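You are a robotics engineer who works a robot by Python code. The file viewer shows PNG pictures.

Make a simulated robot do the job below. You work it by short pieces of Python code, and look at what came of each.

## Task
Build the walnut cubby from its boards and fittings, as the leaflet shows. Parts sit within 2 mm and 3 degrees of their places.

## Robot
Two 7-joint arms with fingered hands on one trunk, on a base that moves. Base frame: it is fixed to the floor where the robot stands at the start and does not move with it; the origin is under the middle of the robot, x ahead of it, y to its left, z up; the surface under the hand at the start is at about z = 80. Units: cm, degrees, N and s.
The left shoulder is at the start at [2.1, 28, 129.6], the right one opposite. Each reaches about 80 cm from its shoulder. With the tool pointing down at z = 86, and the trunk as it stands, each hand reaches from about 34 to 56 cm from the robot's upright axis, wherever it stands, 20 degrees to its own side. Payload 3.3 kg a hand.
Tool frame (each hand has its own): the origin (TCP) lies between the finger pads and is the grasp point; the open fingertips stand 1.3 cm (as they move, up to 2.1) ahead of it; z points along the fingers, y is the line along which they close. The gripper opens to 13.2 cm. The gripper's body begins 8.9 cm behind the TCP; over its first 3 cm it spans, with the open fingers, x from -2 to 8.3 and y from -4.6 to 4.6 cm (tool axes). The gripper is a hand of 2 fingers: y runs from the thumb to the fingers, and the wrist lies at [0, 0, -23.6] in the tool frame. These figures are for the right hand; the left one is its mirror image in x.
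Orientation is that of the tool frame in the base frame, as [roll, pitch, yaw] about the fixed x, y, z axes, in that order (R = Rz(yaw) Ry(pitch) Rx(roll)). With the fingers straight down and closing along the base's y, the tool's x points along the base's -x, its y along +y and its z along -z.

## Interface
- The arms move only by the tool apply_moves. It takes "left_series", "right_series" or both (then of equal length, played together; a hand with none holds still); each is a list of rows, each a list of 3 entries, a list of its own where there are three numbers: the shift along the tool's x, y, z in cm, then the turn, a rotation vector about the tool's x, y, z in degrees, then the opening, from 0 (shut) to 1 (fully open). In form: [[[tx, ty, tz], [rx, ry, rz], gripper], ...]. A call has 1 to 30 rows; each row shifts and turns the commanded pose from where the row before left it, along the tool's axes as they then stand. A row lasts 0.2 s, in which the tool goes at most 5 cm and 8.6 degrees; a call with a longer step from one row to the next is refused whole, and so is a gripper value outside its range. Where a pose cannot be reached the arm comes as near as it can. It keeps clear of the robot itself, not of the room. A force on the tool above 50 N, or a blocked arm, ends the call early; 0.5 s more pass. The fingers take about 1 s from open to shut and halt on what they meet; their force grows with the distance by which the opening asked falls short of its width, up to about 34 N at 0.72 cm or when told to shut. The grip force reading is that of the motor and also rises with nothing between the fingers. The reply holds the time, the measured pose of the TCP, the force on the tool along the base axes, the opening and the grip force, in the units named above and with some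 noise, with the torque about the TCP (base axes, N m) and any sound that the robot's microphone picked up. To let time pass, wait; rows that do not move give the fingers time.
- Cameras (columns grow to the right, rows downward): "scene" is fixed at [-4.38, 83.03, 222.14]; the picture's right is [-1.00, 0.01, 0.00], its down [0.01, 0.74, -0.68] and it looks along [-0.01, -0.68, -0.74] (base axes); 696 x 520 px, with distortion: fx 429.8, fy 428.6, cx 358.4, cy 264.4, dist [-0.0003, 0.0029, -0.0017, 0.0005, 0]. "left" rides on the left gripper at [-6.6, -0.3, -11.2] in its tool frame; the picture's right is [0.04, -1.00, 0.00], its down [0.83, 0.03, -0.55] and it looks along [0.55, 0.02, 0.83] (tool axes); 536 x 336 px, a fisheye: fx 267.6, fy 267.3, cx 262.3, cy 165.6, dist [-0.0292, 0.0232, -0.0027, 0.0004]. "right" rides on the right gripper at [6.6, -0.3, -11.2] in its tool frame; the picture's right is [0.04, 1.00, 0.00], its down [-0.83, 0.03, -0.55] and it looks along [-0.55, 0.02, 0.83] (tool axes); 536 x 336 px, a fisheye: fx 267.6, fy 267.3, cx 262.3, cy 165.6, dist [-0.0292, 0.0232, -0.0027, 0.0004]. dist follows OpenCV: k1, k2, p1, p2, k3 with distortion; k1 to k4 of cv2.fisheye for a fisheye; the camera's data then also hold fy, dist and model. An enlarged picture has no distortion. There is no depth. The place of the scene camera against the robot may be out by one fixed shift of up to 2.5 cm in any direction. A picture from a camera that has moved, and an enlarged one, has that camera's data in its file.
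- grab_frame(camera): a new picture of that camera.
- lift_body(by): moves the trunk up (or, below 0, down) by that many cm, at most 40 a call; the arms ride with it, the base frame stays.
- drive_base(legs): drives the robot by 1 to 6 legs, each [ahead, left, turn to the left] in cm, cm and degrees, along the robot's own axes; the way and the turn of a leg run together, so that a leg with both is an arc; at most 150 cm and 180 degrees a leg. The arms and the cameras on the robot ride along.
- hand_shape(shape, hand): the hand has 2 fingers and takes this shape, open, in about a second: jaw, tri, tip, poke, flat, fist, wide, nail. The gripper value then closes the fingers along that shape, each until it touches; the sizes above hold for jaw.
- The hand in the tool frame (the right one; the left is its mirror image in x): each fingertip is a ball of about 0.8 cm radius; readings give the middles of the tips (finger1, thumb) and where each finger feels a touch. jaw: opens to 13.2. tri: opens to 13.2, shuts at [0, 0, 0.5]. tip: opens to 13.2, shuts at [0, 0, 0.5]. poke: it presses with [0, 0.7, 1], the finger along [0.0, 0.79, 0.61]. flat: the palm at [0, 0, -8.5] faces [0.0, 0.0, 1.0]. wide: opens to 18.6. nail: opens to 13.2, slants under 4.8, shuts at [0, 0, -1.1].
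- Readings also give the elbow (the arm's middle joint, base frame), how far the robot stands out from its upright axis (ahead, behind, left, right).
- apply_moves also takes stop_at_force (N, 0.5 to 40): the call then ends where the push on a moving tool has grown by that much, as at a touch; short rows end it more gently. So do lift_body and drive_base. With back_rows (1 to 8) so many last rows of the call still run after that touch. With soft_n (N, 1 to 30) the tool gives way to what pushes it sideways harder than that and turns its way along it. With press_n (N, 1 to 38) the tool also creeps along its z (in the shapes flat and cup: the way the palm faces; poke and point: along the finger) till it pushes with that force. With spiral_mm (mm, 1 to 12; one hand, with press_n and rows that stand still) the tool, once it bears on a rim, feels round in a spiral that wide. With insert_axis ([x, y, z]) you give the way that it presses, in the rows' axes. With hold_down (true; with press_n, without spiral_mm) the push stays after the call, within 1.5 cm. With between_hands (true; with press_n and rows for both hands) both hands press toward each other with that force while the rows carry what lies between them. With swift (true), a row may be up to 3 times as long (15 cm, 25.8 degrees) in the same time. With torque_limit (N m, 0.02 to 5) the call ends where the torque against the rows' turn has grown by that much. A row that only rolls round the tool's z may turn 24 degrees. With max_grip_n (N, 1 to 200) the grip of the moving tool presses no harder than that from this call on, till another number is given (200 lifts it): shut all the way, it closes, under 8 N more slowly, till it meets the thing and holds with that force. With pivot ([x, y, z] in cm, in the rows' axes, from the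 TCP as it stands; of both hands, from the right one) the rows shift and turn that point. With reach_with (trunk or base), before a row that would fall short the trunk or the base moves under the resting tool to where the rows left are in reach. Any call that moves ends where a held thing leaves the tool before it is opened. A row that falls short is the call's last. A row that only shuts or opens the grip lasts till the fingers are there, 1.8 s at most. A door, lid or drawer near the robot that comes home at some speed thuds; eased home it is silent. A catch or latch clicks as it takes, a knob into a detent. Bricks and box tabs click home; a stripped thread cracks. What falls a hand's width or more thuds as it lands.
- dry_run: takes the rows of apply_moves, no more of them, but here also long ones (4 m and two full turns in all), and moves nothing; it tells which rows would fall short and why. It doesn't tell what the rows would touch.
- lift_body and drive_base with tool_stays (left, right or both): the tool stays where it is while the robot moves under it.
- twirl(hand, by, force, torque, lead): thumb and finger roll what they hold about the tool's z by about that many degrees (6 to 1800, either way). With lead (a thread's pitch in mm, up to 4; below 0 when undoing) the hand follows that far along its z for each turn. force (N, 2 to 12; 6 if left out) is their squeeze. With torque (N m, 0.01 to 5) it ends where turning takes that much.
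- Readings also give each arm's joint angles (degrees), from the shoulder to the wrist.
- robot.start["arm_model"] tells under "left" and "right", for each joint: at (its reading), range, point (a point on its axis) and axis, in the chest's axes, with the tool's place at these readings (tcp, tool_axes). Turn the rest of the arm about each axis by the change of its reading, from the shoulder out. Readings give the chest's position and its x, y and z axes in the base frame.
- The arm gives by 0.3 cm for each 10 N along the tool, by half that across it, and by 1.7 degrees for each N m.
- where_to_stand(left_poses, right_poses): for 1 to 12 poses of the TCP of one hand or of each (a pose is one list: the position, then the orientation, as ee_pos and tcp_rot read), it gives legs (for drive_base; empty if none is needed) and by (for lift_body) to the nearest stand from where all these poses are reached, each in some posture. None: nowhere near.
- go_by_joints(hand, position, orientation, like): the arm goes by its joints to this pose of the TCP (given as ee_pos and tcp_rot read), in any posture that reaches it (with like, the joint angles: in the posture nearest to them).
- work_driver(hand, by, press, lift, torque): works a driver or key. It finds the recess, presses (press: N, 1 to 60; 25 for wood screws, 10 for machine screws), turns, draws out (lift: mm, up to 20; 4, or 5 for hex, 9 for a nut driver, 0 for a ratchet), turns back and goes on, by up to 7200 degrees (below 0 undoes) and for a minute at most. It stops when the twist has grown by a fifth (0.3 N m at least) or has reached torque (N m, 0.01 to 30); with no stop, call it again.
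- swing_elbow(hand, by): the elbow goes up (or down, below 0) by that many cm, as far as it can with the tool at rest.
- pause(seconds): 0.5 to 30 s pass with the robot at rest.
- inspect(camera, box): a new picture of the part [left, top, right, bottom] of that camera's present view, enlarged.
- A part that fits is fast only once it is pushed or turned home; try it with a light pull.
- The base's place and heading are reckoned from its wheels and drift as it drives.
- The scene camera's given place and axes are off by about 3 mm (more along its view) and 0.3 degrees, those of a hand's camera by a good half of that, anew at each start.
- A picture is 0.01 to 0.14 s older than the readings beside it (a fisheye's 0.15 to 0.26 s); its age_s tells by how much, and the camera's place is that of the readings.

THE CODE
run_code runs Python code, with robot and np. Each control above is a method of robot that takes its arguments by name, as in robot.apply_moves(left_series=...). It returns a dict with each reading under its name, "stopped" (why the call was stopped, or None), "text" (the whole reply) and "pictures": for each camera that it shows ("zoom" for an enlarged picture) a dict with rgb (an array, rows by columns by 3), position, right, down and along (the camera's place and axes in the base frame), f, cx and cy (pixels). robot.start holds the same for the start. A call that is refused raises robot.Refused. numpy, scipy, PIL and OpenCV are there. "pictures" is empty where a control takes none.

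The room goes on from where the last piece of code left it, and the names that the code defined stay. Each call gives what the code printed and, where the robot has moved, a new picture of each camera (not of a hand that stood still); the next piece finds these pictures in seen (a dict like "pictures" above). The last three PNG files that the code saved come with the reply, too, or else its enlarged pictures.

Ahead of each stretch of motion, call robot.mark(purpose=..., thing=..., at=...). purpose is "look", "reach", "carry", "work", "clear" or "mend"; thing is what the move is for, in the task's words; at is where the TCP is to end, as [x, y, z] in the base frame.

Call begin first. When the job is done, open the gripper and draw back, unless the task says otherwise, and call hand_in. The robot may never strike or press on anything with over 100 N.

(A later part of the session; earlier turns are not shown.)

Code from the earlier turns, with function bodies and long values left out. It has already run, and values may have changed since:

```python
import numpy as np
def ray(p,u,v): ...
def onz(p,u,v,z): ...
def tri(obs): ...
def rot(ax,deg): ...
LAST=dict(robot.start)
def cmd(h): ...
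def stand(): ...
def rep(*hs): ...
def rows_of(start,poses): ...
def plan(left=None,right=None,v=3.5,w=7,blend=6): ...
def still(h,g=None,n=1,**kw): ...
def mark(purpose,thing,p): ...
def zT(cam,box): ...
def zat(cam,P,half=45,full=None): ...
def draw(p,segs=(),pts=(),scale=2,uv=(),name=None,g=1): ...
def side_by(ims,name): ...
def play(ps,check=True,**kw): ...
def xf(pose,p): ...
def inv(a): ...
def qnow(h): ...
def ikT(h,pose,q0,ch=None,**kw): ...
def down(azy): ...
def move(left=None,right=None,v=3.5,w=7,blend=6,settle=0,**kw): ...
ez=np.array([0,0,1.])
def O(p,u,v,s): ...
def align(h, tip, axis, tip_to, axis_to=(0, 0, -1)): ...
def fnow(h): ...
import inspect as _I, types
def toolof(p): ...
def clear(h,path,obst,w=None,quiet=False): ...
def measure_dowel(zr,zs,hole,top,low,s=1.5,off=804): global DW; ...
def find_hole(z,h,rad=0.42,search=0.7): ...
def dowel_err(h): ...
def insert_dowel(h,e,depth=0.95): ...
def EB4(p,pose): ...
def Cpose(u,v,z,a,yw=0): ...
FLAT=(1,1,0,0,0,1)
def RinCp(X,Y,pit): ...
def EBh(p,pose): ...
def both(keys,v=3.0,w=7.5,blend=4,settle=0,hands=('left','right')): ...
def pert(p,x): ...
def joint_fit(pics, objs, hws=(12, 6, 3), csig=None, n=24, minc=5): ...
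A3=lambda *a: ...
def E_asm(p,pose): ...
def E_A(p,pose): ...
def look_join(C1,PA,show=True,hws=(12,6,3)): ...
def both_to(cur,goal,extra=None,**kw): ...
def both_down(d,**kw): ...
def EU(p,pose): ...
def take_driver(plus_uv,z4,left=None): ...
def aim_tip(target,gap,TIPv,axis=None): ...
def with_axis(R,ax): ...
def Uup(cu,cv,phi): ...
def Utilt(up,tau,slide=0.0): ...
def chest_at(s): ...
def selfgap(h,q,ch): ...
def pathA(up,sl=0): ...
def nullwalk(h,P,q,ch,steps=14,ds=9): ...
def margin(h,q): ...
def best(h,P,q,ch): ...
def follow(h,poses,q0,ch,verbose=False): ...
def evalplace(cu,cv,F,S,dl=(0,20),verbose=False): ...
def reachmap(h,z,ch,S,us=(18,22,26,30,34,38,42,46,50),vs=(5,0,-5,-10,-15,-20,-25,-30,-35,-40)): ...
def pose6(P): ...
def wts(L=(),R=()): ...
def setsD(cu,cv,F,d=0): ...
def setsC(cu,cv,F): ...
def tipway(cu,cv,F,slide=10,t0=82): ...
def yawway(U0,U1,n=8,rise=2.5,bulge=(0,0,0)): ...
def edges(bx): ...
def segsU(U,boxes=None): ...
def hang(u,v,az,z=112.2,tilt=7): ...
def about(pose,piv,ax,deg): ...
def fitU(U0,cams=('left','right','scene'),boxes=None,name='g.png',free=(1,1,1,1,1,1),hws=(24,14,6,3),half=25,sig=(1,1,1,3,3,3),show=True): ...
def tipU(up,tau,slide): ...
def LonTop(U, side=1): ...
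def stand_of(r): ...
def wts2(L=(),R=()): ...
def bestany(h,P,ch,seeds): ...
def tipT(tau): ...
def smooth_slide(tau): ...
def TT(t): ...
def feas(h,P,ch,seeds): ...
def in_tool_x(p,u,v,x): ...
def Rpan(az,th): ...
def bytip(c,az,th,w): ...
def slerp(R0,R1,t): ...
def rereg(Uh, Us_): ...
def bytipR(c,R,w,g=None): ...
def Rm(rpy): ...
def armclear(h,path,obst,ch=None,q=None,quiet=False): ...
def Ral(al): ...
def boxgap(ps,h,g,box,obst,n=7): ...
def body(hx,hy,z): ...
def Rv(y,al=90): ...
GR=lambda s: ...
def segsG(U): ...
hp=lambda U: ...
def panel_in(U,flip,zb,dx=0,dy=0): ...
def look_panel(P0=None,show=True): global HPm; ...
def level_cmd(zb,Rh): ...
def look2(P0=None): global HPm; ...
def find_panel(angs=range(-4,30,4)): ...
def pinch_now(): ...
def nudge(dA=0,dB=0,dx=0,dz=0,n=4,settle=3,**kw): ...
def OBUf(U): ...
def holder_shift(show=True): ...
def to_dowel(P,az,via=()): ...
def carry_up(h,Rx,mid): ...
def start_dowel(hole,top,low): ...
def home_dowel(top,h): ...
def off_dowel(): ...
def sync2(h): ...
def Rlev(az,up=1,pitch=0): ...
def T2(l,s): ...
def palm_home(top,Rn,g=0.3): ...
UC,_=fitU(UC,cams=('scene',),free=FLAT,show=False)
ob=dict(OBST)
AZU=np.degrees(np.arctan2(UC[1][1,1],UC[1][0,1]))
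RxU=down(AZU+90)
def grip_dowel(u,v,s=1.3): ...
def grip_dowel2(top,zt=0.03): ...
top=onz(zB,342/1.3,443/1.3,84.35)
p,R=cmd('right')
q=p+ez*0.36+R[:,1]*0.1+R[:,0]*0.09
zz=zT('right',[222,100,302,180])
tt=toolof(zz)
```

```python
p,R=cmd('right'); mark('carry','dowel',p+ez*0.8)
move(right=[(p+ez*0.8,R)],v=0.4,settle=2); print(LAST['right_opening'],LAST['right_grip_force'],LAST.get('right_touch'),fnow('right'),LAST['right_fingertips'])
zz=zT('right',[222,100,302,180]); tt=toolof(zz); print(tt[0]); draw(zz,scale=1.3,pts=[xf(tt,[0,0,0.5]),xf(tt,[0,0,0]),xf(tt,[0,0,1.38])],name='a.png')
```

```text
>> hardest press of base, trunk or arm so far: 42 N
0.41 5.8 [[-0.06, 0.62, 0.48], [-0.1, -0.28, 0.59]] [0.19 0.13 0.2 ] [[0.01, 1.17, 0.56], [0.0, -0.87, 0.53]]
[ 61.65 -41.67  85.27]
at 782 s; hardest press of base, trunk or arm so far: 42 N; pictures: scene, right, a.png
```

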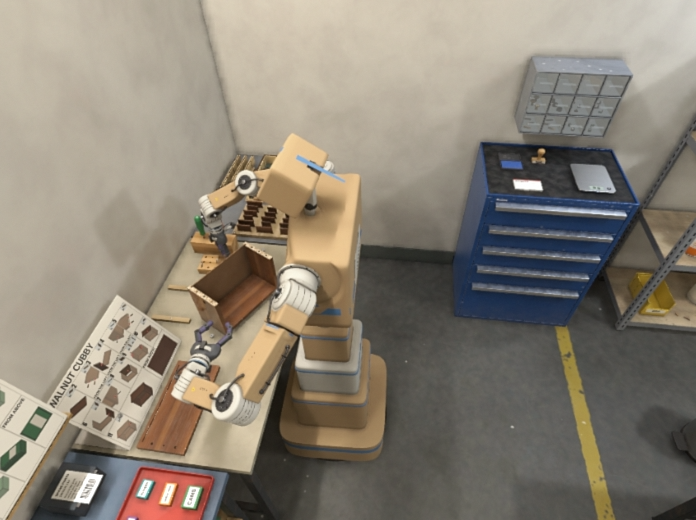

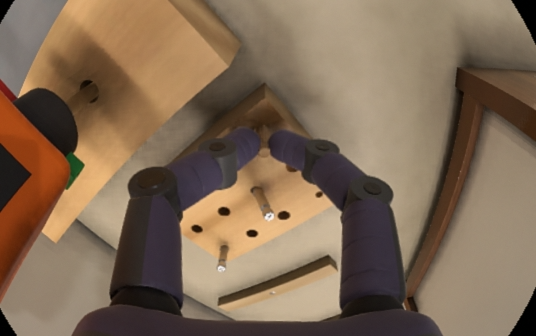

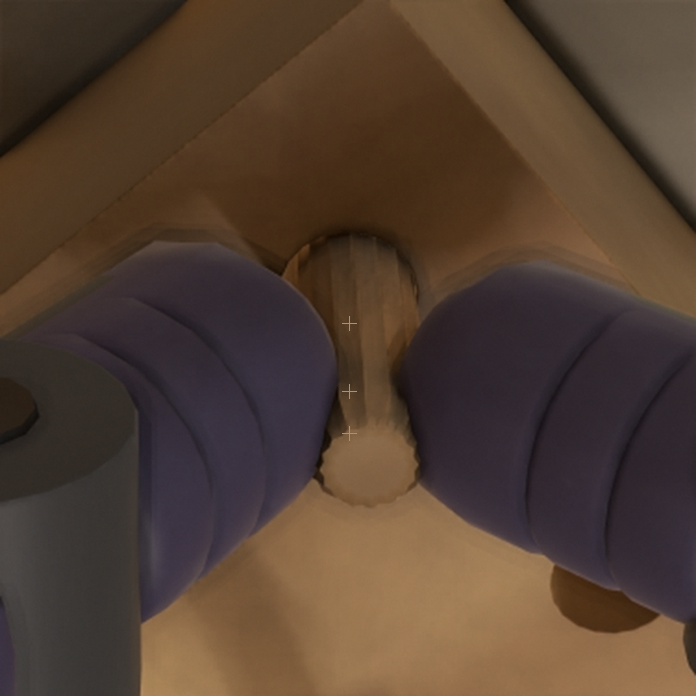

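```python
p,R=cmd('right'); mark('carry','dowel',p+ez*0.4)
move(right=[(p+ez*0.4,R)],v=0.15,settle=2); print(LAST['right_opening'],LAST['right_grip_force'],LAST.get('right_touch'),fnow('right'),LAST['right_fingertips'])
z2=zT('right',[222,100,302,180]); tt=toolof(z2); print(tt[0]); side_by([draw(zz,scale=1.3),draw(z2,scale=1.3,pts=[xf(tt,[0,0,0.5]),xf(tt,[0,0,0]),xf(tt,[0,0,1.38])])],'a.png')
```

```text
>> hardest press of base, trunk or arm so far: 42 N
0.41 6.5 [[-0.06, 0.68, 0.49], [-0.1, -0.23, 0.49]] [ 0.69 -0.62 -0.6 ] [[0.01, 1.17, 0.56], [0.0, -0.87, 0.53]]
[ 61.97 -41.67  85.65]
at 784 s; hardest press of base, trunk or arm so far: 42 N; pictures: scene, right, a.png
```

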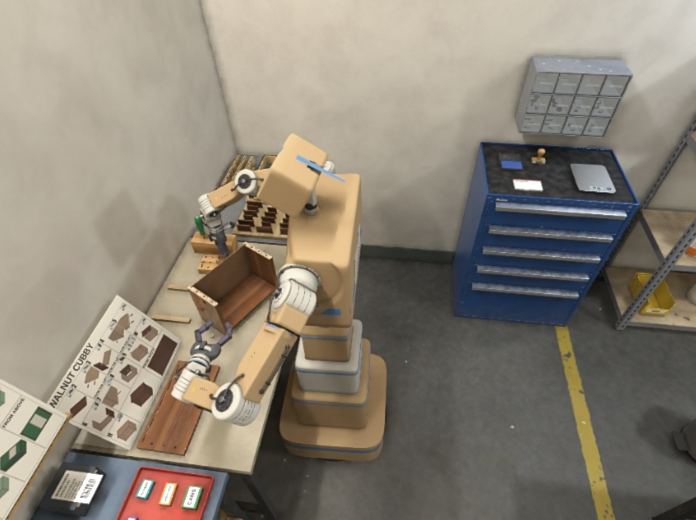

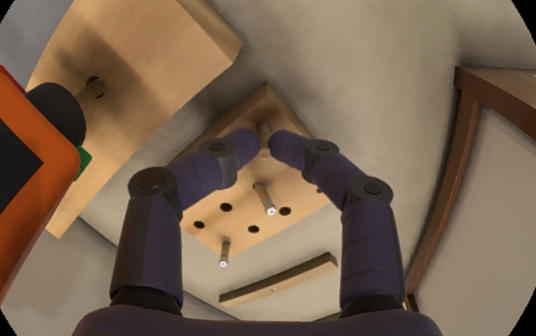

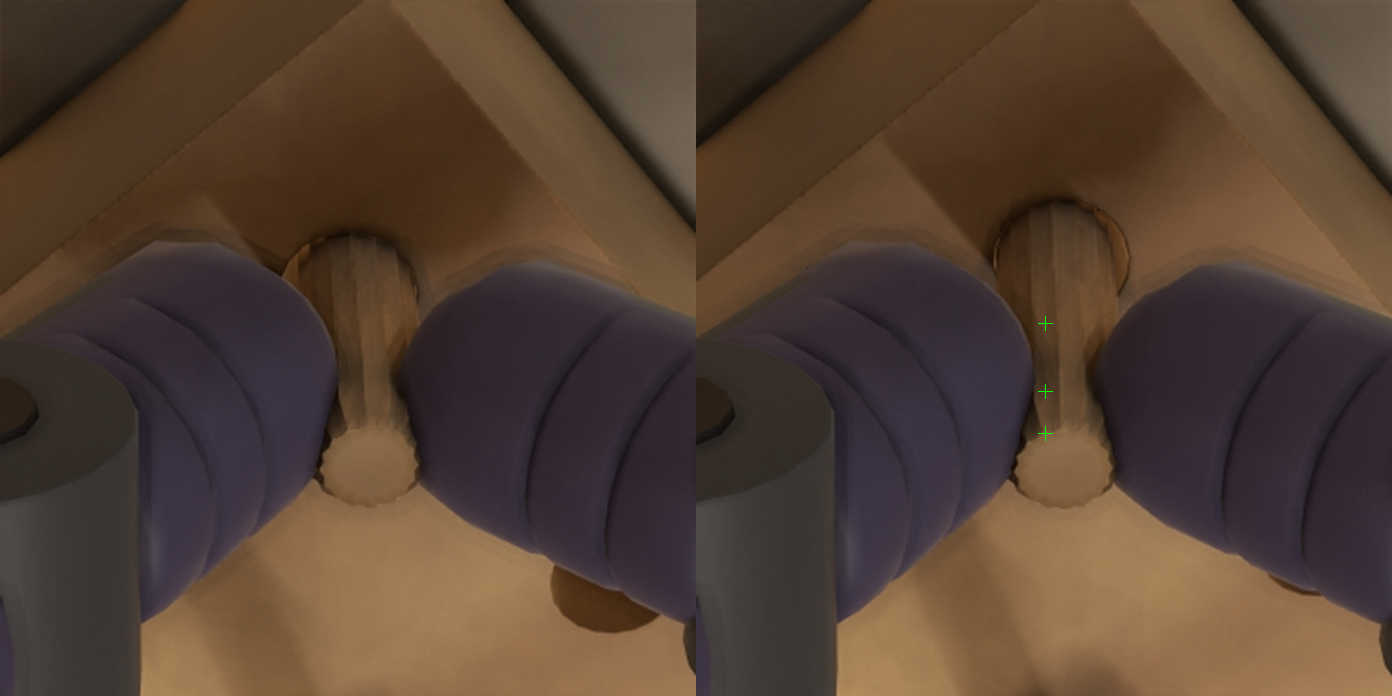

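```python
z4,zs=carry_up(xf(UC,[14.15,3,18]),RxU,[(A3(55.5,-38.5,104.5),down(85))])
```

```text
right {'driver': (2.7, 0, [0.0, -4.1, -4.5]), 'stand': (5.6, 0, [0.0, -1.2, 0.5]), 'A': (2.9, 17, [0.0, 1.2, 0.5]), 'panel': (3.4, 13, [0.0, 1.2, 0.5])}
right arm {'driver': (6.3, 0)}
held {'A': (2.4, 12), 'panel': (2.0, 12)}
>> hardest press of base, trunk or arm so far: 42 N
R p [ 44.   -33.38 104.48] z [-0.004, 0.004, -1.0] y [0.475, 0.88, 0.002] | lag [-0.11 -0.22  0.23] [0.2 0.2 0.2] | F [ 0.3  0.5 -1. ] M [-0.01  0.02  0.  ] open 0.41 grip 5.6 q [ 112   32 -112  121  -71   10  119]
t 788.5 stand [ 10.24 -12.43   2.11 132.03] stopped None
at 788 s; hardest press of base, trunk or arm so far: 42 N; pictures: scene, right, a.png
```

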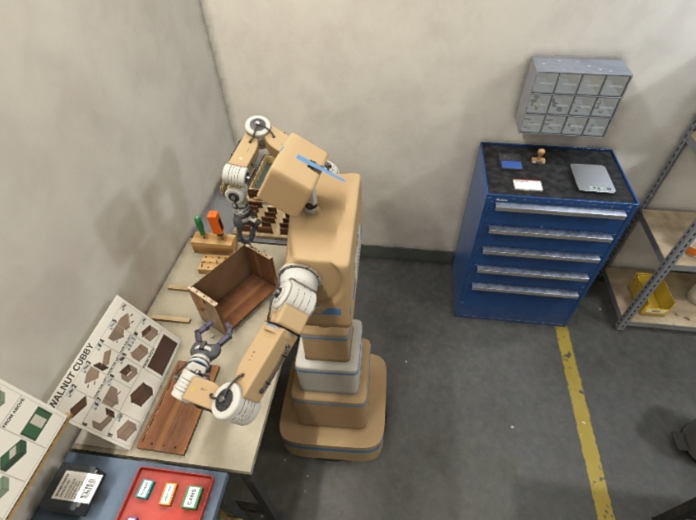

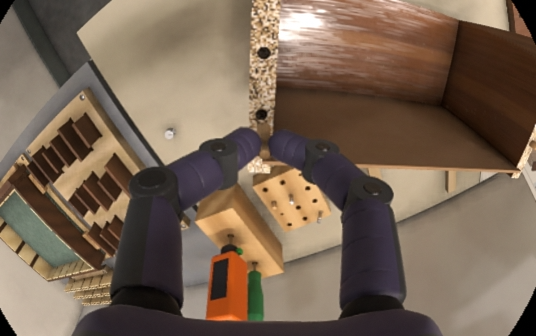

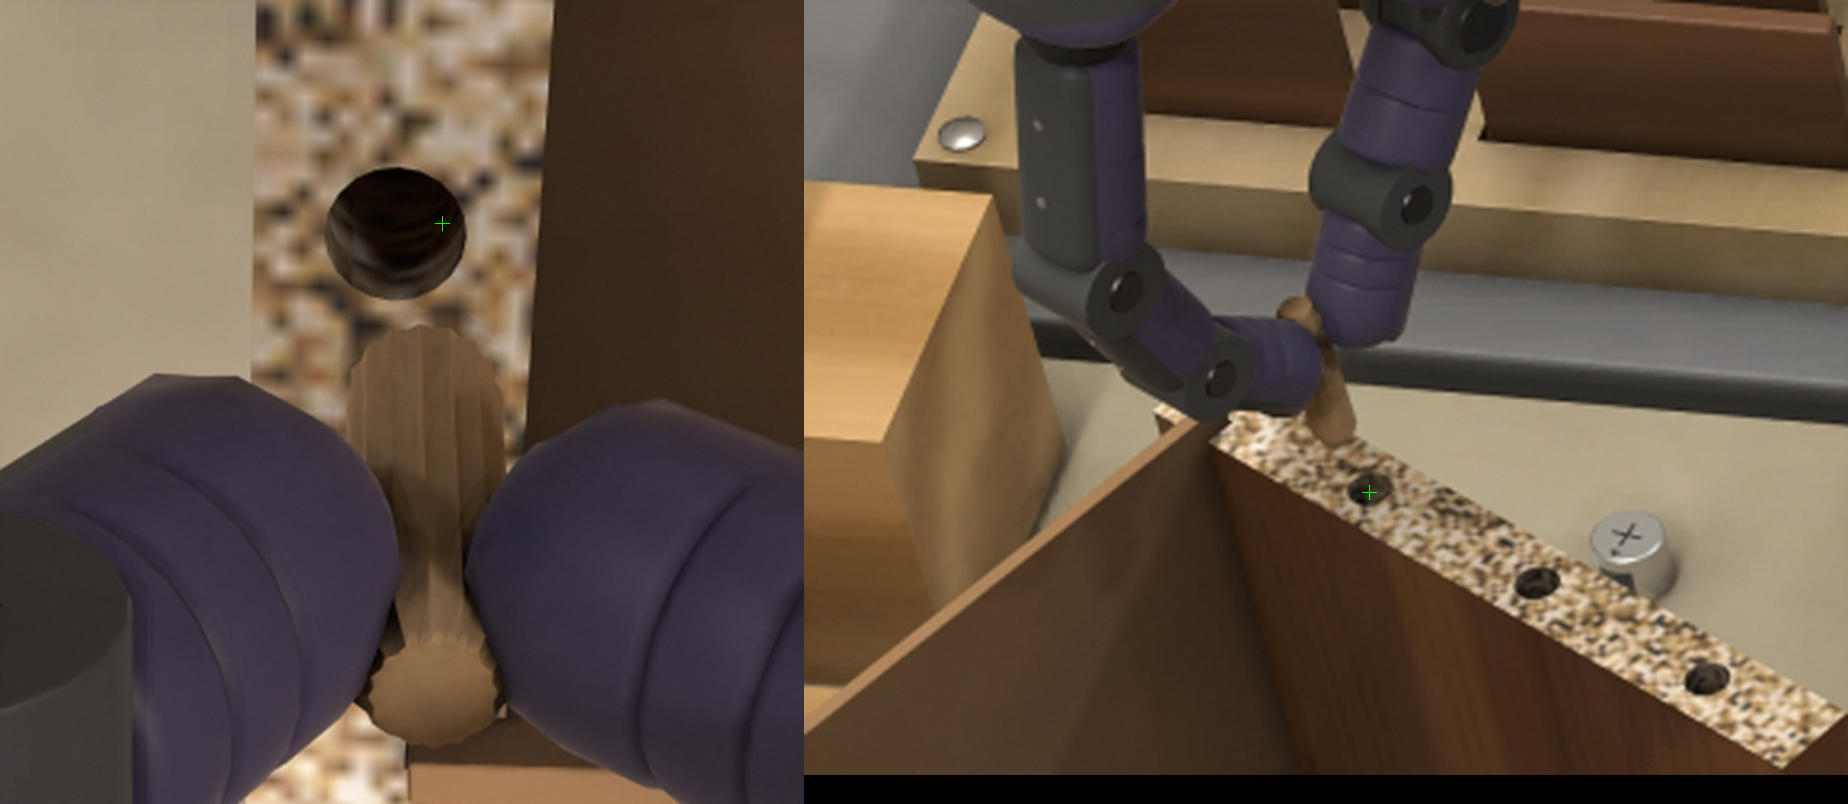

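```python
h=measure_dowel(z4,zs,(396,233,1370,490),(434,694,1296,309),(424,388,1334,426)); t=toolof(z4)
hR=onz(z4,396/1.5,233/1.5,100.05); print('hole R-only',hR, 'tool',t[0])
# R-only dowel: top at tool z~0, length 2.85 to lower rim
def onz_tool(z,u,v,zt):
    t=toolof(z); o,d=ray(z,u,v); o2=xf(inv(t),o); d2=t[1].T@d; return o2+d2*(zt-o2[2])/d2[2]
for zt in(-0.15,0,0.15):
    a=onz_tool(z4,434/1.5,694/1.5,zt); b=onz_tool(z4,424/1.5,388/1.5,zt+2.85); print(zt,a,b,(b-a)/np.linalg.norm(b-a))
```

```text
hole (array([ 44.2 , -33.46,  99.78]), [0.044, 0.044]) len 2.70 tip in tool [-0.31  0.16  3.01] axis [ 0.08 -0.    1.  ] top in tool [-0.52  0.18  0.22] [0.053, 0.053] [0.078, 0.078]
hole R-only [ 44.05 -33.41 100.05] tool [ 44.15 -33.43 104.23]
-0.15 [-0.24  0.14 -0.15] [-0.14  0.12  2.7 ] [ 0.03 -0.01  1.  ]
0 [-0.33  0.15  0.  ] [-0.21  0.12  2.85] [ 0.04 -0.01  1.  ]
0.15 [-0.42  0.15  0.15] [-0.29  0.13  3.  ] [ 0.05 -0.01  1.  ]
at 788 s; hardest press of base, trunk or arm so far: 42 N; pictures: none, as the robot has not moved
```

```python
DW=(A3(-0.23,0.13,2.95),A3(0.05,0,1)/np.linalg.norm([0.05,0,1])); h=hR
tip=xf(t,DW[0]); ax=t[1]@DW[1]
g_=align('right',tip,ax,h+ez*0.5); mark('carry','dowel',g_[0]-ez*1.3)
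move(right=[(g_[0],g_[1])],v=0.5,w=2,settle=2)
z5=zT('right',[232,100,292,160]); t=toolof(z5); e=xf(t,DW[0])-h; print('e',e,fnow('right'))
zs=zat('scene',[h+ez*1.5],6)
side_by([draw(z5,scale=1.5,pts=[h,xf(t,DW[0]),xf(t,DW[0])-ez*e[2]]),draw(zs,scale=1.5)],'a.png')
```

```text
>> hardest press of base, trunk or arm so far: 42 N
e [-0.1   0.15  0.65] [-0.47 -0.26  0.7 ]
at 790 s; hardest press of base, trunk or arm so far: 42 N; pictures: scene, right, a.png
```

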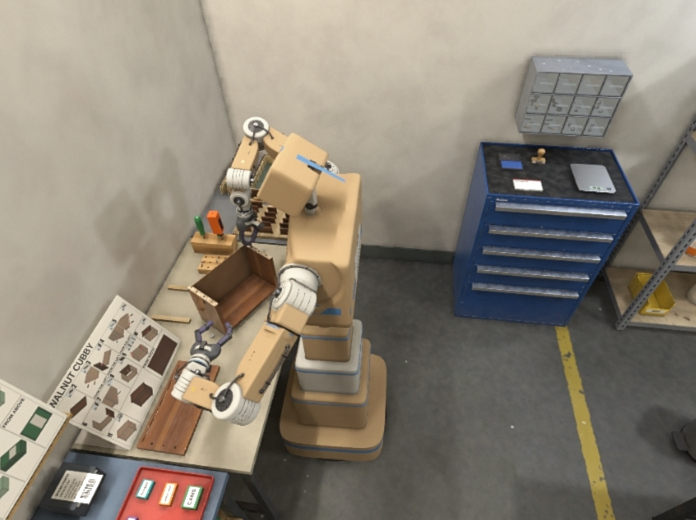

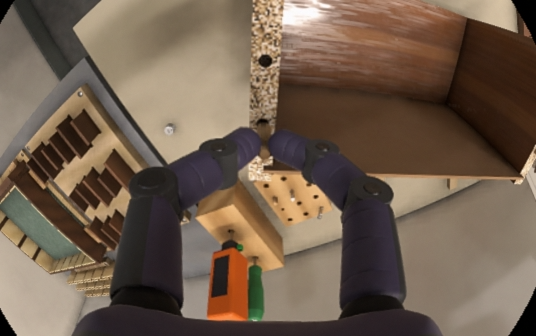

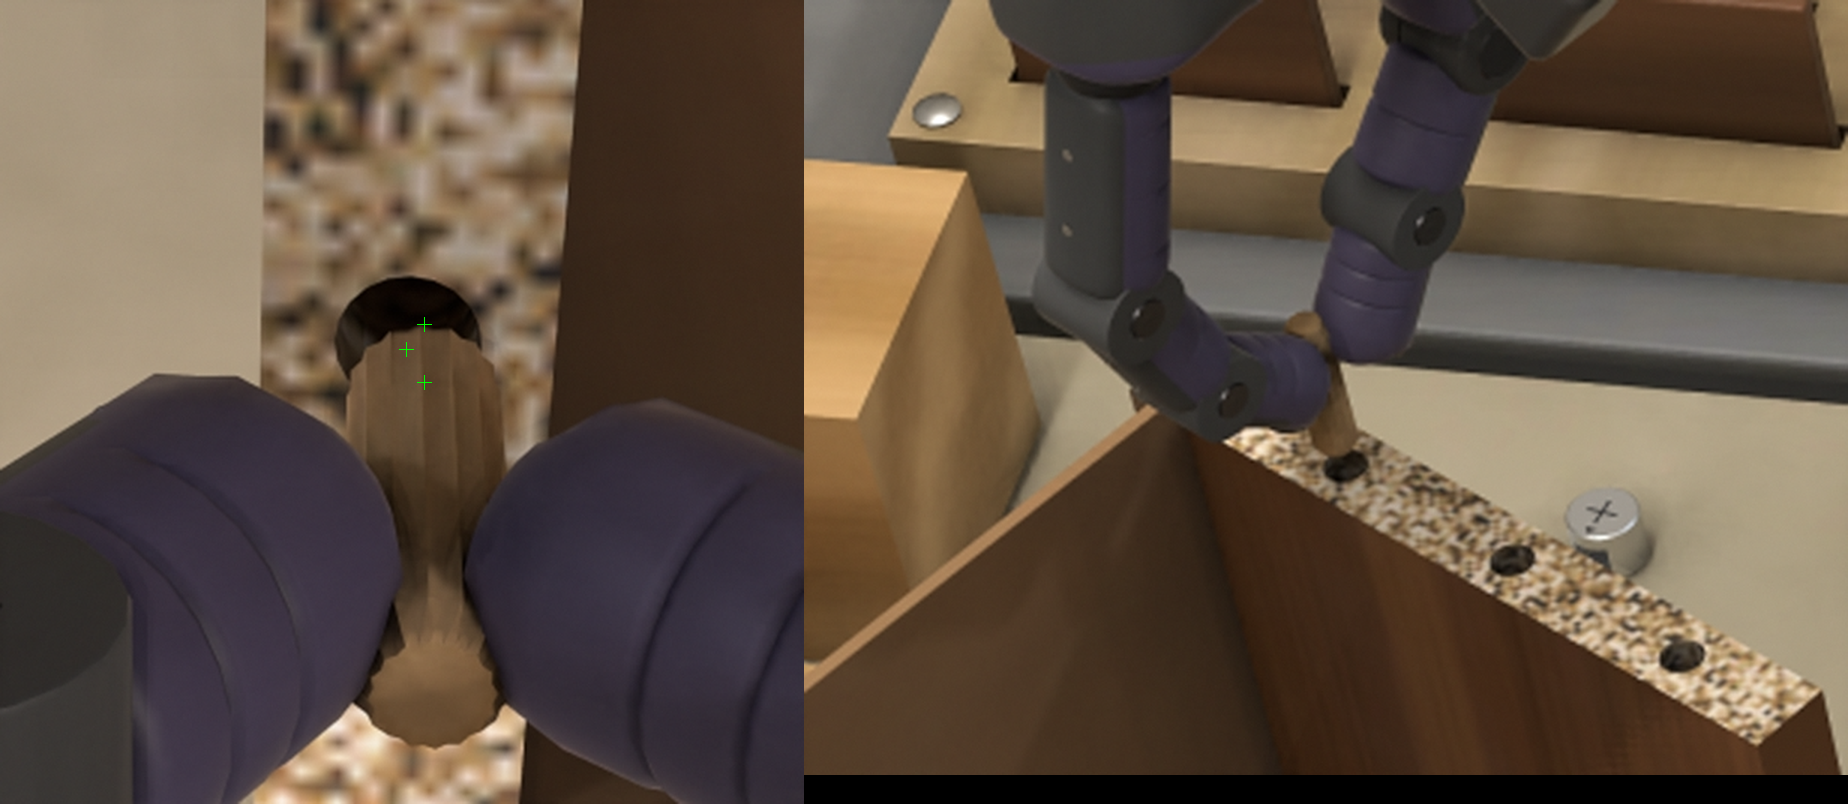

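```python
z6,zs6=insert_dowel(h,e*[0.85,0.85,1])
```

```text
>> hardest press of base, trunk or arm so far: 42 N
R p [ 43.65 -33.29 102.  ] z [0.049, -0.023, -0.999] y [0.475, 0.88, 0.003] | lag [-0.05 -0.08  0.1 ] [ 0.2 -0.1  0.3] | F [-0.9  0.7  0. ] M [ 0.02 -0.01 -0.02] open 0.0 grip 5.2 q [ 109   30 -114  124  -71    3  123]
t 791.9 stand [ 10.24 -12.43   2.11 132.03] stopped None
None
tip-hole [ 0.01  0.09 -0.91]
at 792 s; hardest press of base, trunk or arm so far: 42 N; pictures: scene, right, a.png
```

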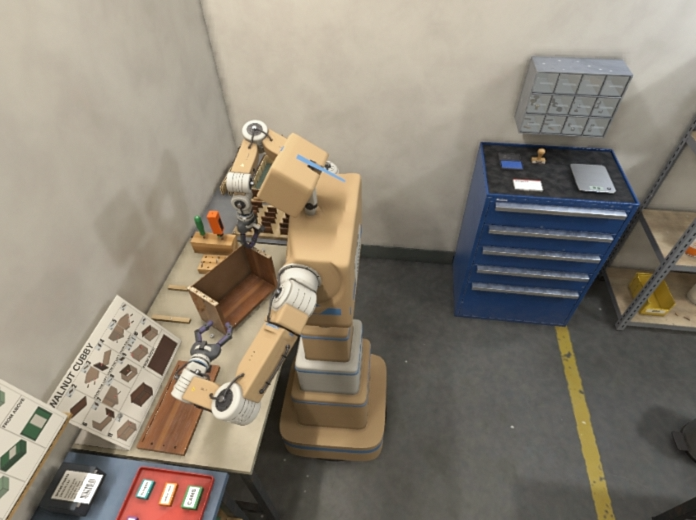

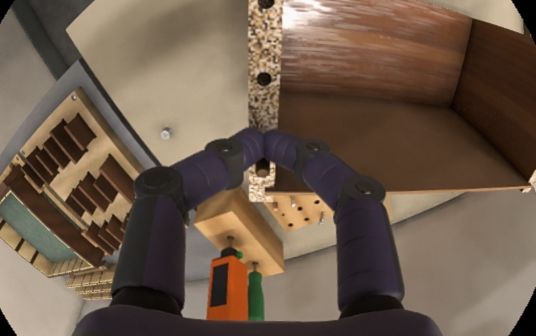

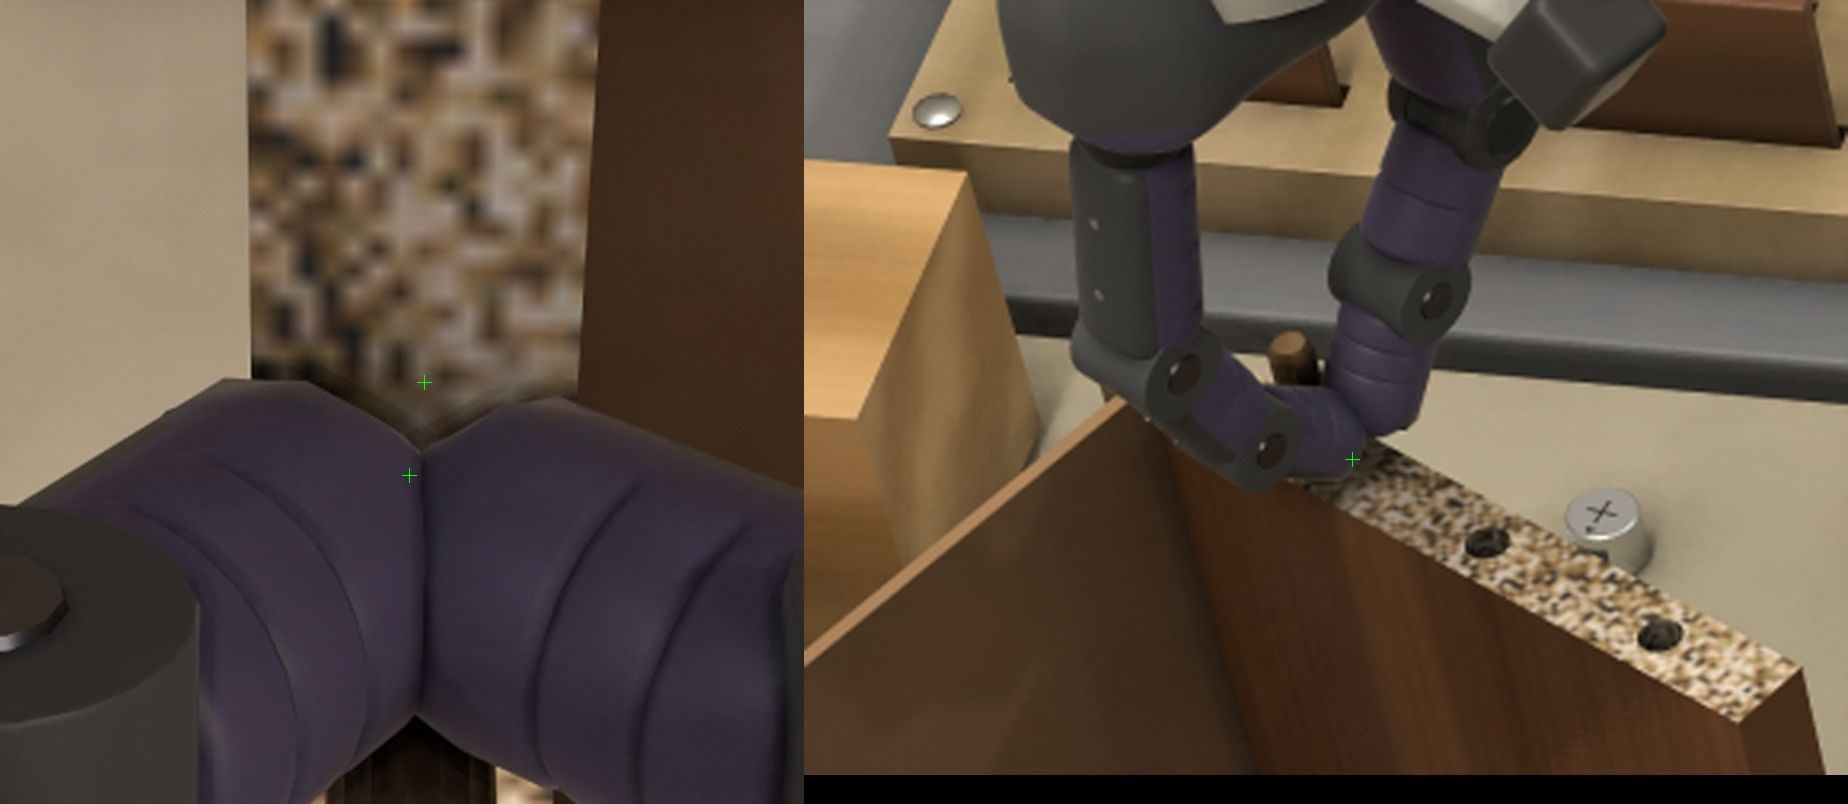

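```python
zr=zT('right',[232,135,292,195]); zl=zat('left',[h+ez*1.2],14); zs=zat('scene',[h+ez*1.5],4)
side_by([draw(zr,scale=1.2,g=0.6),draw(zl,scale=1.2,pts=[h],g=0.7),draw(zs,scale=0.9,pts=[h],g=0.7)],'a.png'); print(LAST['text'])
```

```text
clock: 791.9
left_ee_pos: [43.95, 0.99, 103.45]
left_tcp_rot: [-175.3, -80.2, -101.6]
left_wrist_force: [0.2, 0.4, 0.6]
left_ft_torque: [0.0, 0.0, -0.02]
left_opening: 4.25
left_grip_force: 0.1
left_shape: jaw
left_fingertips: [[0.04, 2.82, 0.51], [-0.04, -3.01, 0.39]]
left_joint angles: [41.5, 61.1, -67.0, 93.1, -33.5, 51.5, -57.9]
left_elbow: [27.49, 36.81, 120.7]
right_ee_pos: [39.5, -38.88, 102.0]
right_tcp_rot: [179.8, 3.1, 144.1]
right_wrist_force: [-0.8, 0.8, 0.0]
right_ft_torque: [0.02, -0.01, -0.02]
right_opening: 0.0
right_grip_force: 5.2
right_shape: tip
right_fingertips: [[-0.04, 0.71, 0.56], [0.0, -0.54, 0.49]]
right_joint angles: [108.8, 29.6, -113.5, 124.5, -71.0, 2.6, 123.1]
right_elbow: [33.03, -56.47, 139.36]
right joints allow a turn about the tool's z of: [50.0, -300.0]
trunk travel left (down, up): [-60.1, 16.0]
robot x, y, heading: [9.1, -13.84, -5.4]
stands out: [40.3, 30.2, 59.3, 46.7]
chest position: [9.62, -13.72, 132.03]
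chest axes: [[0.9958, -0.0909, -0.0079], [0.0909, 0.9959, -0.0009], [0.008, 0.0002, 1.0]]
hardest press of base, trunk or arm so far: 42 N
stops so far: 2, the hardest at 51 N
at 792 s; hardest press of base, trunk or arm so far: 42 N; pictures: a.png
```

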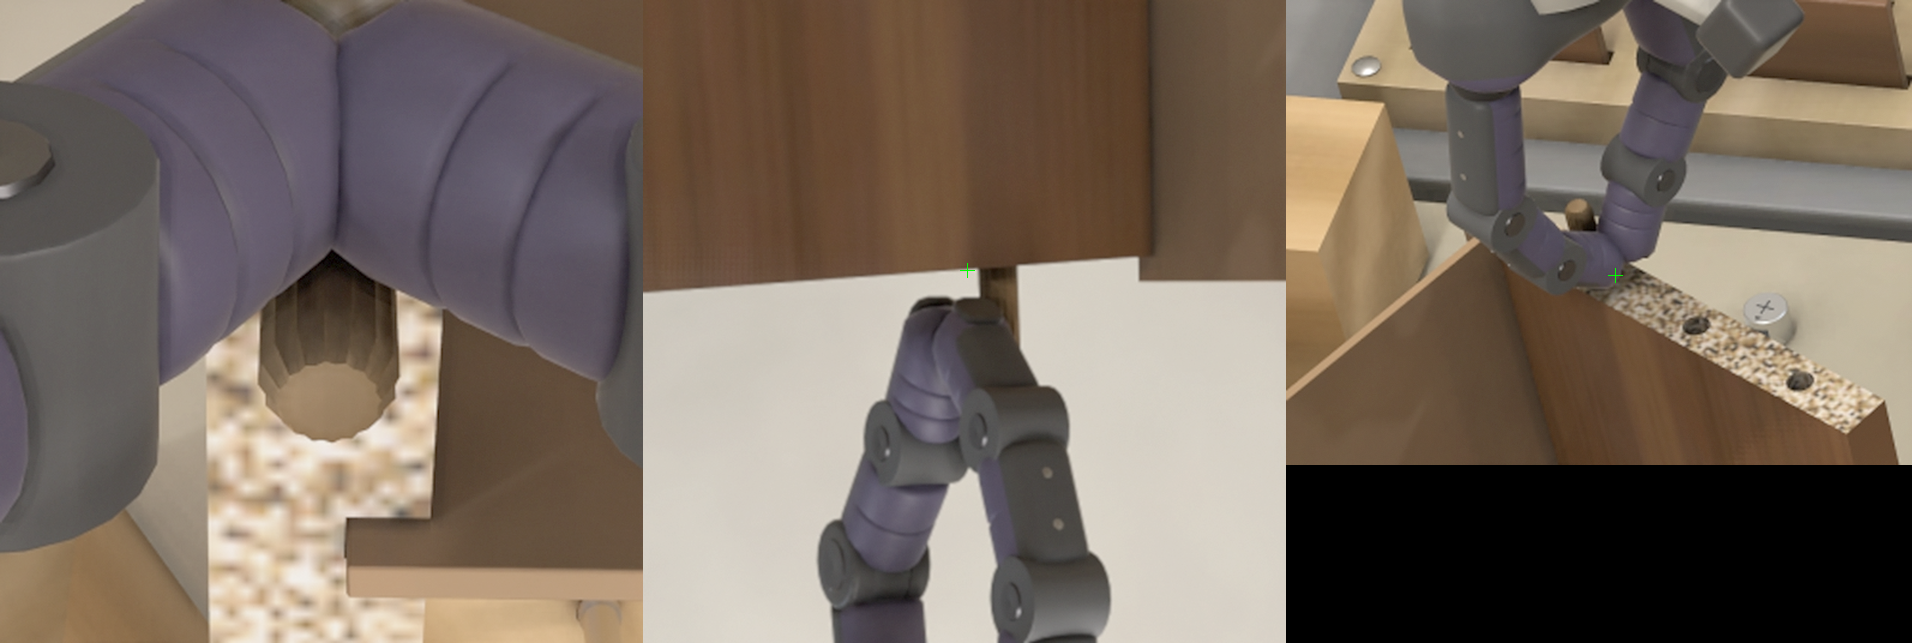

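```python
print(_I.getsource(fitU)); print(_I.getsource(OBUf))
U2=fitU(UC,['scene'],free=FLAT,show=True); print(U2 if not isinstance(U2,tuple) else (U2[0],np.degrees(np.arctan2(U2[1][1,1],U2[1][0,1]))))
print(UC[0],AZU)
top=tri([O(zr,328,403,1.2),O(zs,1579-1286,207,0.9)]); print(top)
```

```text
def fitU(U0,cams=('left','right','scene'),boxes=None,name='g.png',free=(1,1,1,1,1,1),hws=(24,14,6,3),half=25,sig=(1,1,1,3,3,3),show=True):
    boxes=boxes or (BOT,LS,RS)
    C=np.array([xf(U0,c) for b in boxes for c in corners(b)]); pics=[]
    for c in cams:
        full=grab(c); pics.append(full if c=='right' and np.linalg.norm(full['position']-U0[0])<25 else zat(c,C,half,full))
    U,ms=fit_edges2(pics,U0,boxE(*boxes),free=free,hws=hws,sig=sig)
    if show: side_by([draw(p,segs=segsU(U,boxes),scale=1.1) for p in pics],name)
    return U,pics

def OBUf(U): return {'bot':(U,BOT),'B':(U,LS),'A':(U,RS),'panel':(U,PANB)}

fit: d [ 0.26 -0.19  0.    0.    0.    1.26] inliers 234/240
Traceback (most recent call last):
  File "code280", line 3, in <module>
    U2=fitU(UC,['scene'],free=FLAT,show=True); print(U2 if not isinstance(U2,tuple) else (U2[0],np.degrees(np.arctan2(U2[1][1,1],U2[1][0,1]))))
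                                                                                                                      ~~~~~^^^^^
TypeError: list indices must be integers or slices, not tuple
at 792 s; hardest press of base, trunk or arm so far: 42 N; pictures: g.png
```

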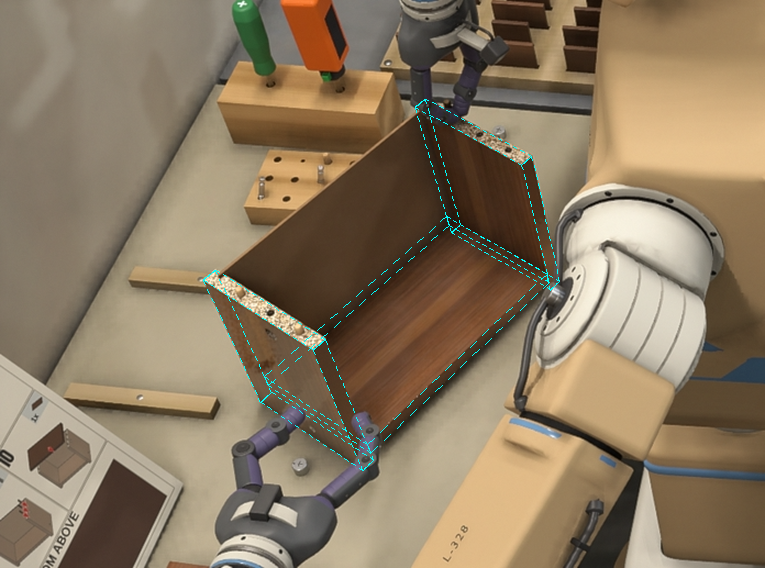

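```python
UC=U2[0]; AZU=np.degrees(np.arctan2(UC[1][1,1],UC[1][0,1])); RxU=down(AZU+90); ob.update(OBUf(UC)); print(UC[0],AZU)
top=tri([O(zr,328,403,1.2),O(zs,1579-1286,207,0.9)]); print(top, xf(inv(UC),top[0]))
print('bolt hole R', find_hole(zat('right',[xf(UC,[14.15,-1,18])],22),xf(UC,[14.15,-1,18])), xf(UC,[14.15,-1,18]))
```

```text
[ 48.52 -19.49  82.05] -27.378080741610088
(array([ 44.81, -33.79, 102.39]), [0.029, 0.029]) [14.41  3.28 20.34]
bolt hole R (array([ 41.06, -31.83, 100.05]), array([0.71, 0.64])) [ 41.13 -31.59 100.05]
at 792 s; hardest press of base, trunk or arm so far: 42 N; pictures: 1617_zoom.png
```

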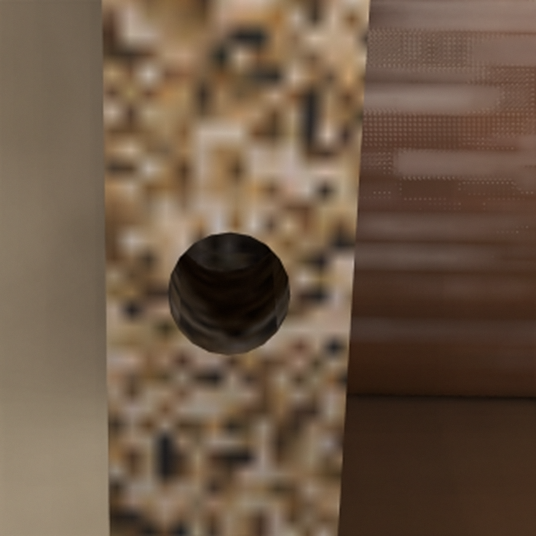

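```python
mark('work','dowel',A3(44.61,-33.67,91.9))
still('right',0.3,n=3,check=False)
palm_home(A3(44.61,-33.67,102.65),RxU); rep('right')
```

```text
>> hardest press of base, trunk or arm so far: 42 N
right {'panel': (2.1, 5, [0.0, 4.9, -4.5])}
right arm {}
>> hardest press of base, trunk or arm so far: 42 N
>> hardest press of base, trunk or arm so far: 42 N
>> stopped in row 6 (right hand): the force on the tool changed by as much as was asked; the commanded pose now lies on the row's line, as far along as the tool got
  touch: palm level 2.24 [0.06 0.03] [0.38 0.15 2.  ]
>> hardest press of base, trunk or arm so far: 42 N
  palm level 0.98 [0.29 0.12] F [-2.18 -2.61 35.6 ]
>> hardest press of base, trunk or arm so far: 42 N
  palm level 0.86 [0.24 0.17] F [-2.99 -1.   39.2 ]
>> hardest press of base, trunk or arm so far: 42 N
  palm level 0.76 [0.15 0.27] F [-1.5  -3.12 41.9 ]
>> hardest press of base, trunk or arm so far: 42 N
  palm level 0.81 [0.16 0.26] F [-1.65 -2.03 43.2 ]
R p [ 44.86 -33.47  91.73] z [0.008, 0.008, -1.0] y [0.455, 0.89, 0.01] | lag [0.29 0.24 1.66] [ 0.4 -0.5  0.3] | F [-1.6 -2.  43.2] M [ 0.16 -0.1  -0.02] open 3.9 grip 0.1 q [  93   29 -120  110  -61   -7  108]
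t 801.1 stand [ 10.24 -12.43   2.11 131.94] stopped None
at 801 s; hardest press of base, trunk or arm so far: 42 N; pictures: scene, right
```

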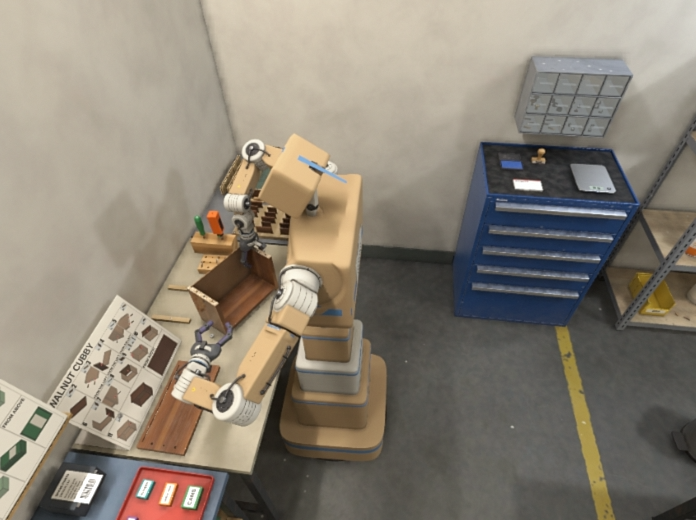

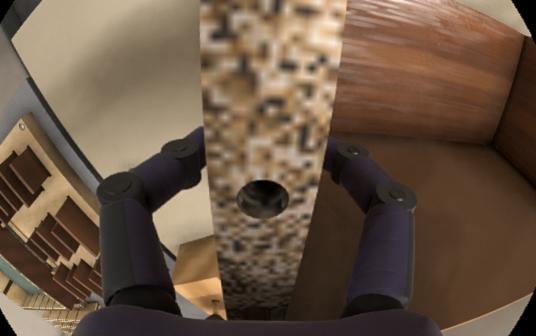

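```python
via=off_dowel()
for az,lean in [(40,0),(35,0),(135,0),(40,5),(40,8)]:
    pd=A3(65.0,-41.6,84.5); Rn=down(az); Rn=rot(Rn[:,1],-lean)@Rn
    way=via+[(A3(54,-38,105.5),down((62+az)/2),0.15),(pd+ez*7+[-2,1,0],Rn,0.13),(pd+ez*1.3,Rn),(pd,Rn)]
    ps=plan(right=way,blend=4); N=len(ps['right'])
    print(az,lean,Rn[:,2].round(2),N); clear('right',ps['right'][4:],ob); armclear('right',ps['right'][4::2],ob)
    print('   ',robot.dry_run(right_series=rows_of(cmd('right'),ps['right'][:30]))['text'].split('\n')[0][:300])
```

```text
40 0 [ 0.  0. -1.] 16
right {'driver': (1.1, 11, [0.0, 0.0, -16.0]), 'manual': (5.3, 11, [0.0, 0.0, -16.0]), 'stand': (1.0, 11, [0.0, -3.9, -3.5]), 'holder': (0.1, 11, [0.0, 1.7, 0.5]), 'table': (3.1, 11, [0.0, 1.7, 0.5]), 'A': (3.1, 0, [0.0, -2.7, 0.5]), 'panel': (3.3, 0, [0.0, 2.7, 0.5])}
right arm {'driver': (5.2, 4)}
    right hand would fall short: row 14, 15, 16 (row 14: joint 3 at its end (1 is at the shoulder); short by 0.8 cm and 0.0 degrees; the last pose is in reach with the trunk moved by -15.0 cm; with reach_with the robot looks for a place from which the rows are in reach)
35 0 [ 0.  0. -1.] 16
right {'driver': (1.1, 11, [0.0, 0.0, -16.0]), 'manual': (5.3, 11, [0.0, 0.0, -16.0]), 'stand': (1.2, 11, [0.0, -3.9, -3.5]), 'holder': (0.1, 11, [0.0, 1.7, 0.5]), 'table': (3.1, 11, [0.0, 1.7, 0.5]), 'A': (3.1, 0, [0.0, -2.7, 0.5]), 'panel': (3.3, 0, [0.0, 2.7, 0.5])}
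right arm {'driver': (5.2, 4)}
    right hand would fall short: row 14, 15, 16 (row 14: joint 3 at its end (1 is at the shoulder); short by 0.7 cm and 0.0 degrees; the last pose is in reach with the trunk moved by -15.0 cm; with reach_with the robot looks for a place from which the rows are in reach)
135 0 [ 0.  0. -1.] 19
right {'driver': (0.9, 14, [6.6, -0.3, -11.4]), 'manual': (4.2, 13, [0.0, -4.3, -4.5]), 'stand': (0.7, 14, [0.0, -3.9, -3.5]), 'holder': (0.1, 14, [0.0, 1.7, 0.5]), 'table': (3.1, 14, [0.0, 1.7, 0.5]), 'A': (2.9, 0, [0.0, -2.7, 0.5]), 'panel': (3.2, 0, [0.0, 2.7, 0.5])}
right arm {'driver': (5.6, 6)}
    right hand would fall short: row 17, 18, 19 (row 17: joint 3 at its end (1 is at the shoulder); short by 0.9 cm and 0.0 degrees; the last pose is in reach with the trunk moved by -15.0 cm; with reach_with the robot looks for a place from which the rows are in reach)
40 5 [ 0.06 -0.07 -1.  ] 16
right {'driver': (2.2, 11, [0.0, 0.0, -16.0]), 'stand': (1.2, 11, [0.0, -3.9, -3.5]), 'holder': (0.1, 11, [0.0, 1.7, 0.5]), 'table': (3.1, 11, [0.0, 1.7, 0.5]), 'A': (3.1, 0, [0.0, -2.7, 0.5]), 'panel': (3.3, 0, [0.0, 2.7, 0.5])}
right arm {'driver': (6.1, 4)}
    right hand would fall short: row 15, 16 (row 15: joint 3 at its end (1 is at the shoulder); short by 1.1 cm and 0.0 degrees; another posture of the arm reaches the last pose; with reach_with the robot looks for a place from which the rows are in reach)
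40 8 [ 0.09 -0.11 -0.99] 16
right {'driver': (2.6, 11, [0.0, -4.3, -4.5]), 'stand': (1.3, 11, [0.0, -3.9, -3.5]), 'holder': (0.1, 11, [0.0, 1.7, 0.5]), 'table': (3.1, 11, [0.0, 1.7, 0.5]), 'A': (3.1, 0, [0.0, -2.7, 0.5]), 'panel': (3.3, 0, [0.0, 2.7, 0.5])}
right arm {'driver': (5.7, 5)}
    right hand would fall short: row 16 (row 16: joint 3 at its end (1 is at the shoulder); short by 1.1 cm and 0.0 degrees; another posture of the arm reaches the last pose; with reach_with the robot looks for a place from which the rows are in reach)
at 801 s; hardest press of base, trunk or arm so far: 42 N; pictures: scene
```

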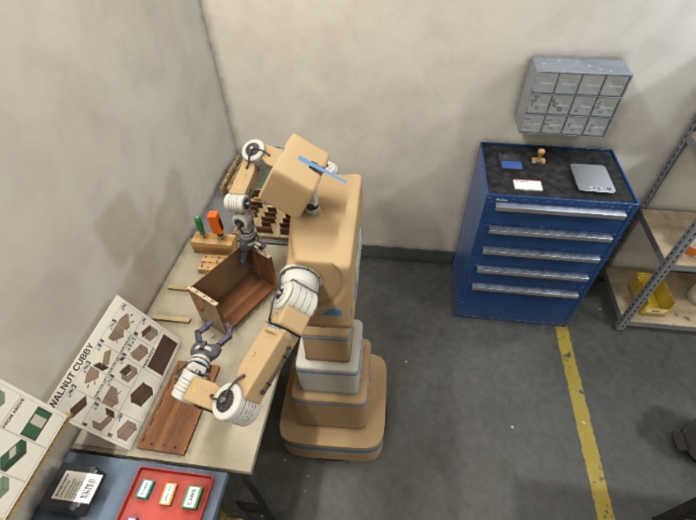

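```python
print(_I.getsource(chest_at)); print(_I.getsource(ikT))
A1=xf(UC,[14.15,-5,18]); s=stand(); print(s)
for cz in (131.9,128,126,123):
    ch=chest_at(s[0],s[1],s[2],cz)
    q0=qnow('right')
    P=[(A3(65,-41.6,z_),down(40)) for z_ in (92,84.5)]
    q=q0
    for x in [(A3(50,-36,106),down(55)),(A3(58,-39,100),down(45))]+P: q,e,m_=ikT('right',x,q,ch,iters=30)
    print(cz,'holder',np.round(q).astype(int),round(e,2))
    for R_ in (RxU,):
        print('   A1',follow('right',[(A1+ez*z_,R_) for z_ in(6,4.2,2,-4,-8.2)],q0,ch))
```

```text
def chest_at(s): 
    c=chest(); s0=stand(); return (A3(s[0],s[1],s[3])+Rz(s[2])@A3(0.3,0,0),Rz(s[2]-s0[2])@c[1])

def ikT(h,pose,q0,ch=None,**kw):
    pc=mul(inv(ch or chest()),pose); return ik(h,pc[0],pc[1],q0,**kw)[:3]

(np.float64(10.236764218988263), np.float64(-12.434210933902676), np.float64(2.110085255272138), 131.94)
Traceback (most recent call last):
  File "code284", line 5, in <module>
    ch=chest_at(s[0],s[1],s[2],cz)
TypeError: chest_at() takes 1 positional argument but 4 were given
at 801 s; hardest press of base, trunk or arm so far: 42 N; pictures: none, as the robot has not moved
```

```python
for cz in (131.9,128,126,123):
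    ch=chest_at((s[0],s[1],s[2],cz))
    q0=qnow('right')
    P=[(A3(65,-41.6,z_),down(40)) for z_ in (92,84.5)]
    q=q0
    for x in [(A3(50,-36,106),down(55)),(A3(58,-39,100),down(45))]+P: q,e,m_=ikT('right',x,q,ch,iters=30)
    print(cz,'holder',np.round(q).astype(int),round(e,2))
    print('   A1',follow('right',[(A1+ez*z_,RxU) for z_ in(6,4.2,2,-4,-8.2)],q0,ch,verbose=True))
```

```text
131.9 holder [  74    5 -147   13   -6   61  131] 16.97
    [ 37.6 -29.8 106. ] [ 113   26 -105  135  -72   11  138] e0.0 m8 gap7.9
    [ 37.6 -29.8 104.2] [ 110   25 -106  134  -72    7  137] e0.0 m9 gap7.9
    [ 37.6 -29.8 102. ] [ 106   25 -108  133  -72    3  136] e0.0 m10 gap7.9
    [ 37.6 -29.8  96. ] [  97   22 -115  128  -68   -8  132] e0.0 m16 gap8.0
    [ 37.6 -29.8  91.8] [  96   18 -126  123  -58  -13  129] e0.0 m21 gap8.0
   A1 (array([0. , 9. , 7.9]), array([  96.02,   18.34, -125.85,  122.72,  -57.5 ,  -12.7 ,  128.53]))
128 holder [  79    3 -147   18  -32   57  109] 9.78
    [ 37.6 -29.8 106. ] [ 120   27 -103  135  -72   20  138] e0.0 m8 gap7.9
    [ 37.6 -29.8 104.2] [ 117   26 -104  135  -72   16  138] e0.0 m8 gap7.9
    [ 37.6 -29.8 102. ] [ 113   26 -105  135  -72   11  138] e0.0 m9 gap7.9
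    [ 37.6 -29.8  96. ] [ 106   23 -114  132  -67   -1  135] e0.0 m12 gap7.9
    [ 37.6 -29.8  91.8] [ 101   20 -121  128  -62   -8  132] e0.0 m16 gap8.0
   A1 (array([0. , 8.7, 7.9]), array([ 100.77,   20.48, -120.59,  127.64,  -62.26,   -7.81,  132.2 ]))
126 holder [  82    3 -147   20  -40   54  101] 6.63
    [ 37.6 -29.8 106. ] [ 123   28 -101  135  -72   24  138] e0.0 m9 gap7.9
    [ 37.6 -29.8 104.2] [ 120   27 -102  135  -72   20  138] e0.0 m8 gap7.9
    [ 37.6 -29.8 102. ] [ 117   26 -104  135  -72   15  138] e0.0 m8 gap7.9
    [ 37.6 -29.8  96. ] [ 105   25 -108  133  -72    3  136] e0.0 m10 gap7.9
    [ 37.6 -29.8  91.8] [ 101   23 -115  130  -67   -5  134] e0.0 m14 gap8.0
   A1 (array([0. , 8.7, 7.9]), array([ 101.03,   22.54, -114.81,  129.65,  -67.47,   -5.05,  133.58]))
123 holder [  86    4 -147   23  -49   51   94] 2.73
    [ 37.6 -29.8 106. ] [128  28 -99 133 -73  30 136] e0.0 m10 gap7.9
    [ 37.6 -29.8 104.2] [ 125   28 -100  134  -72   26  137] e0.0 m9 gap7.9
    [ 37.6 -29.8 102. ] [ 122   27 -102  135  -72   22  138] e0.0 m9 gap7.9
    [ 37.6 -29.8  96. ] [ 111   25 -106  135  -72    9  138] e0.0 m9 gap7.9
    [ 37.6 -29.8  91.8] [ 107   23 -114  132  -67    1  136] e0.0 m11 gap7.9
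   A1 (array([0. , 9. , 7.9]), array([ 107.22,   23.  , -113.79,  132.38,  -66.84,    0.52,  135.88]))
at 801 s; hardest press of base, trunk or arm so far: 42 N; pictures: none, as the robot has not moved
```

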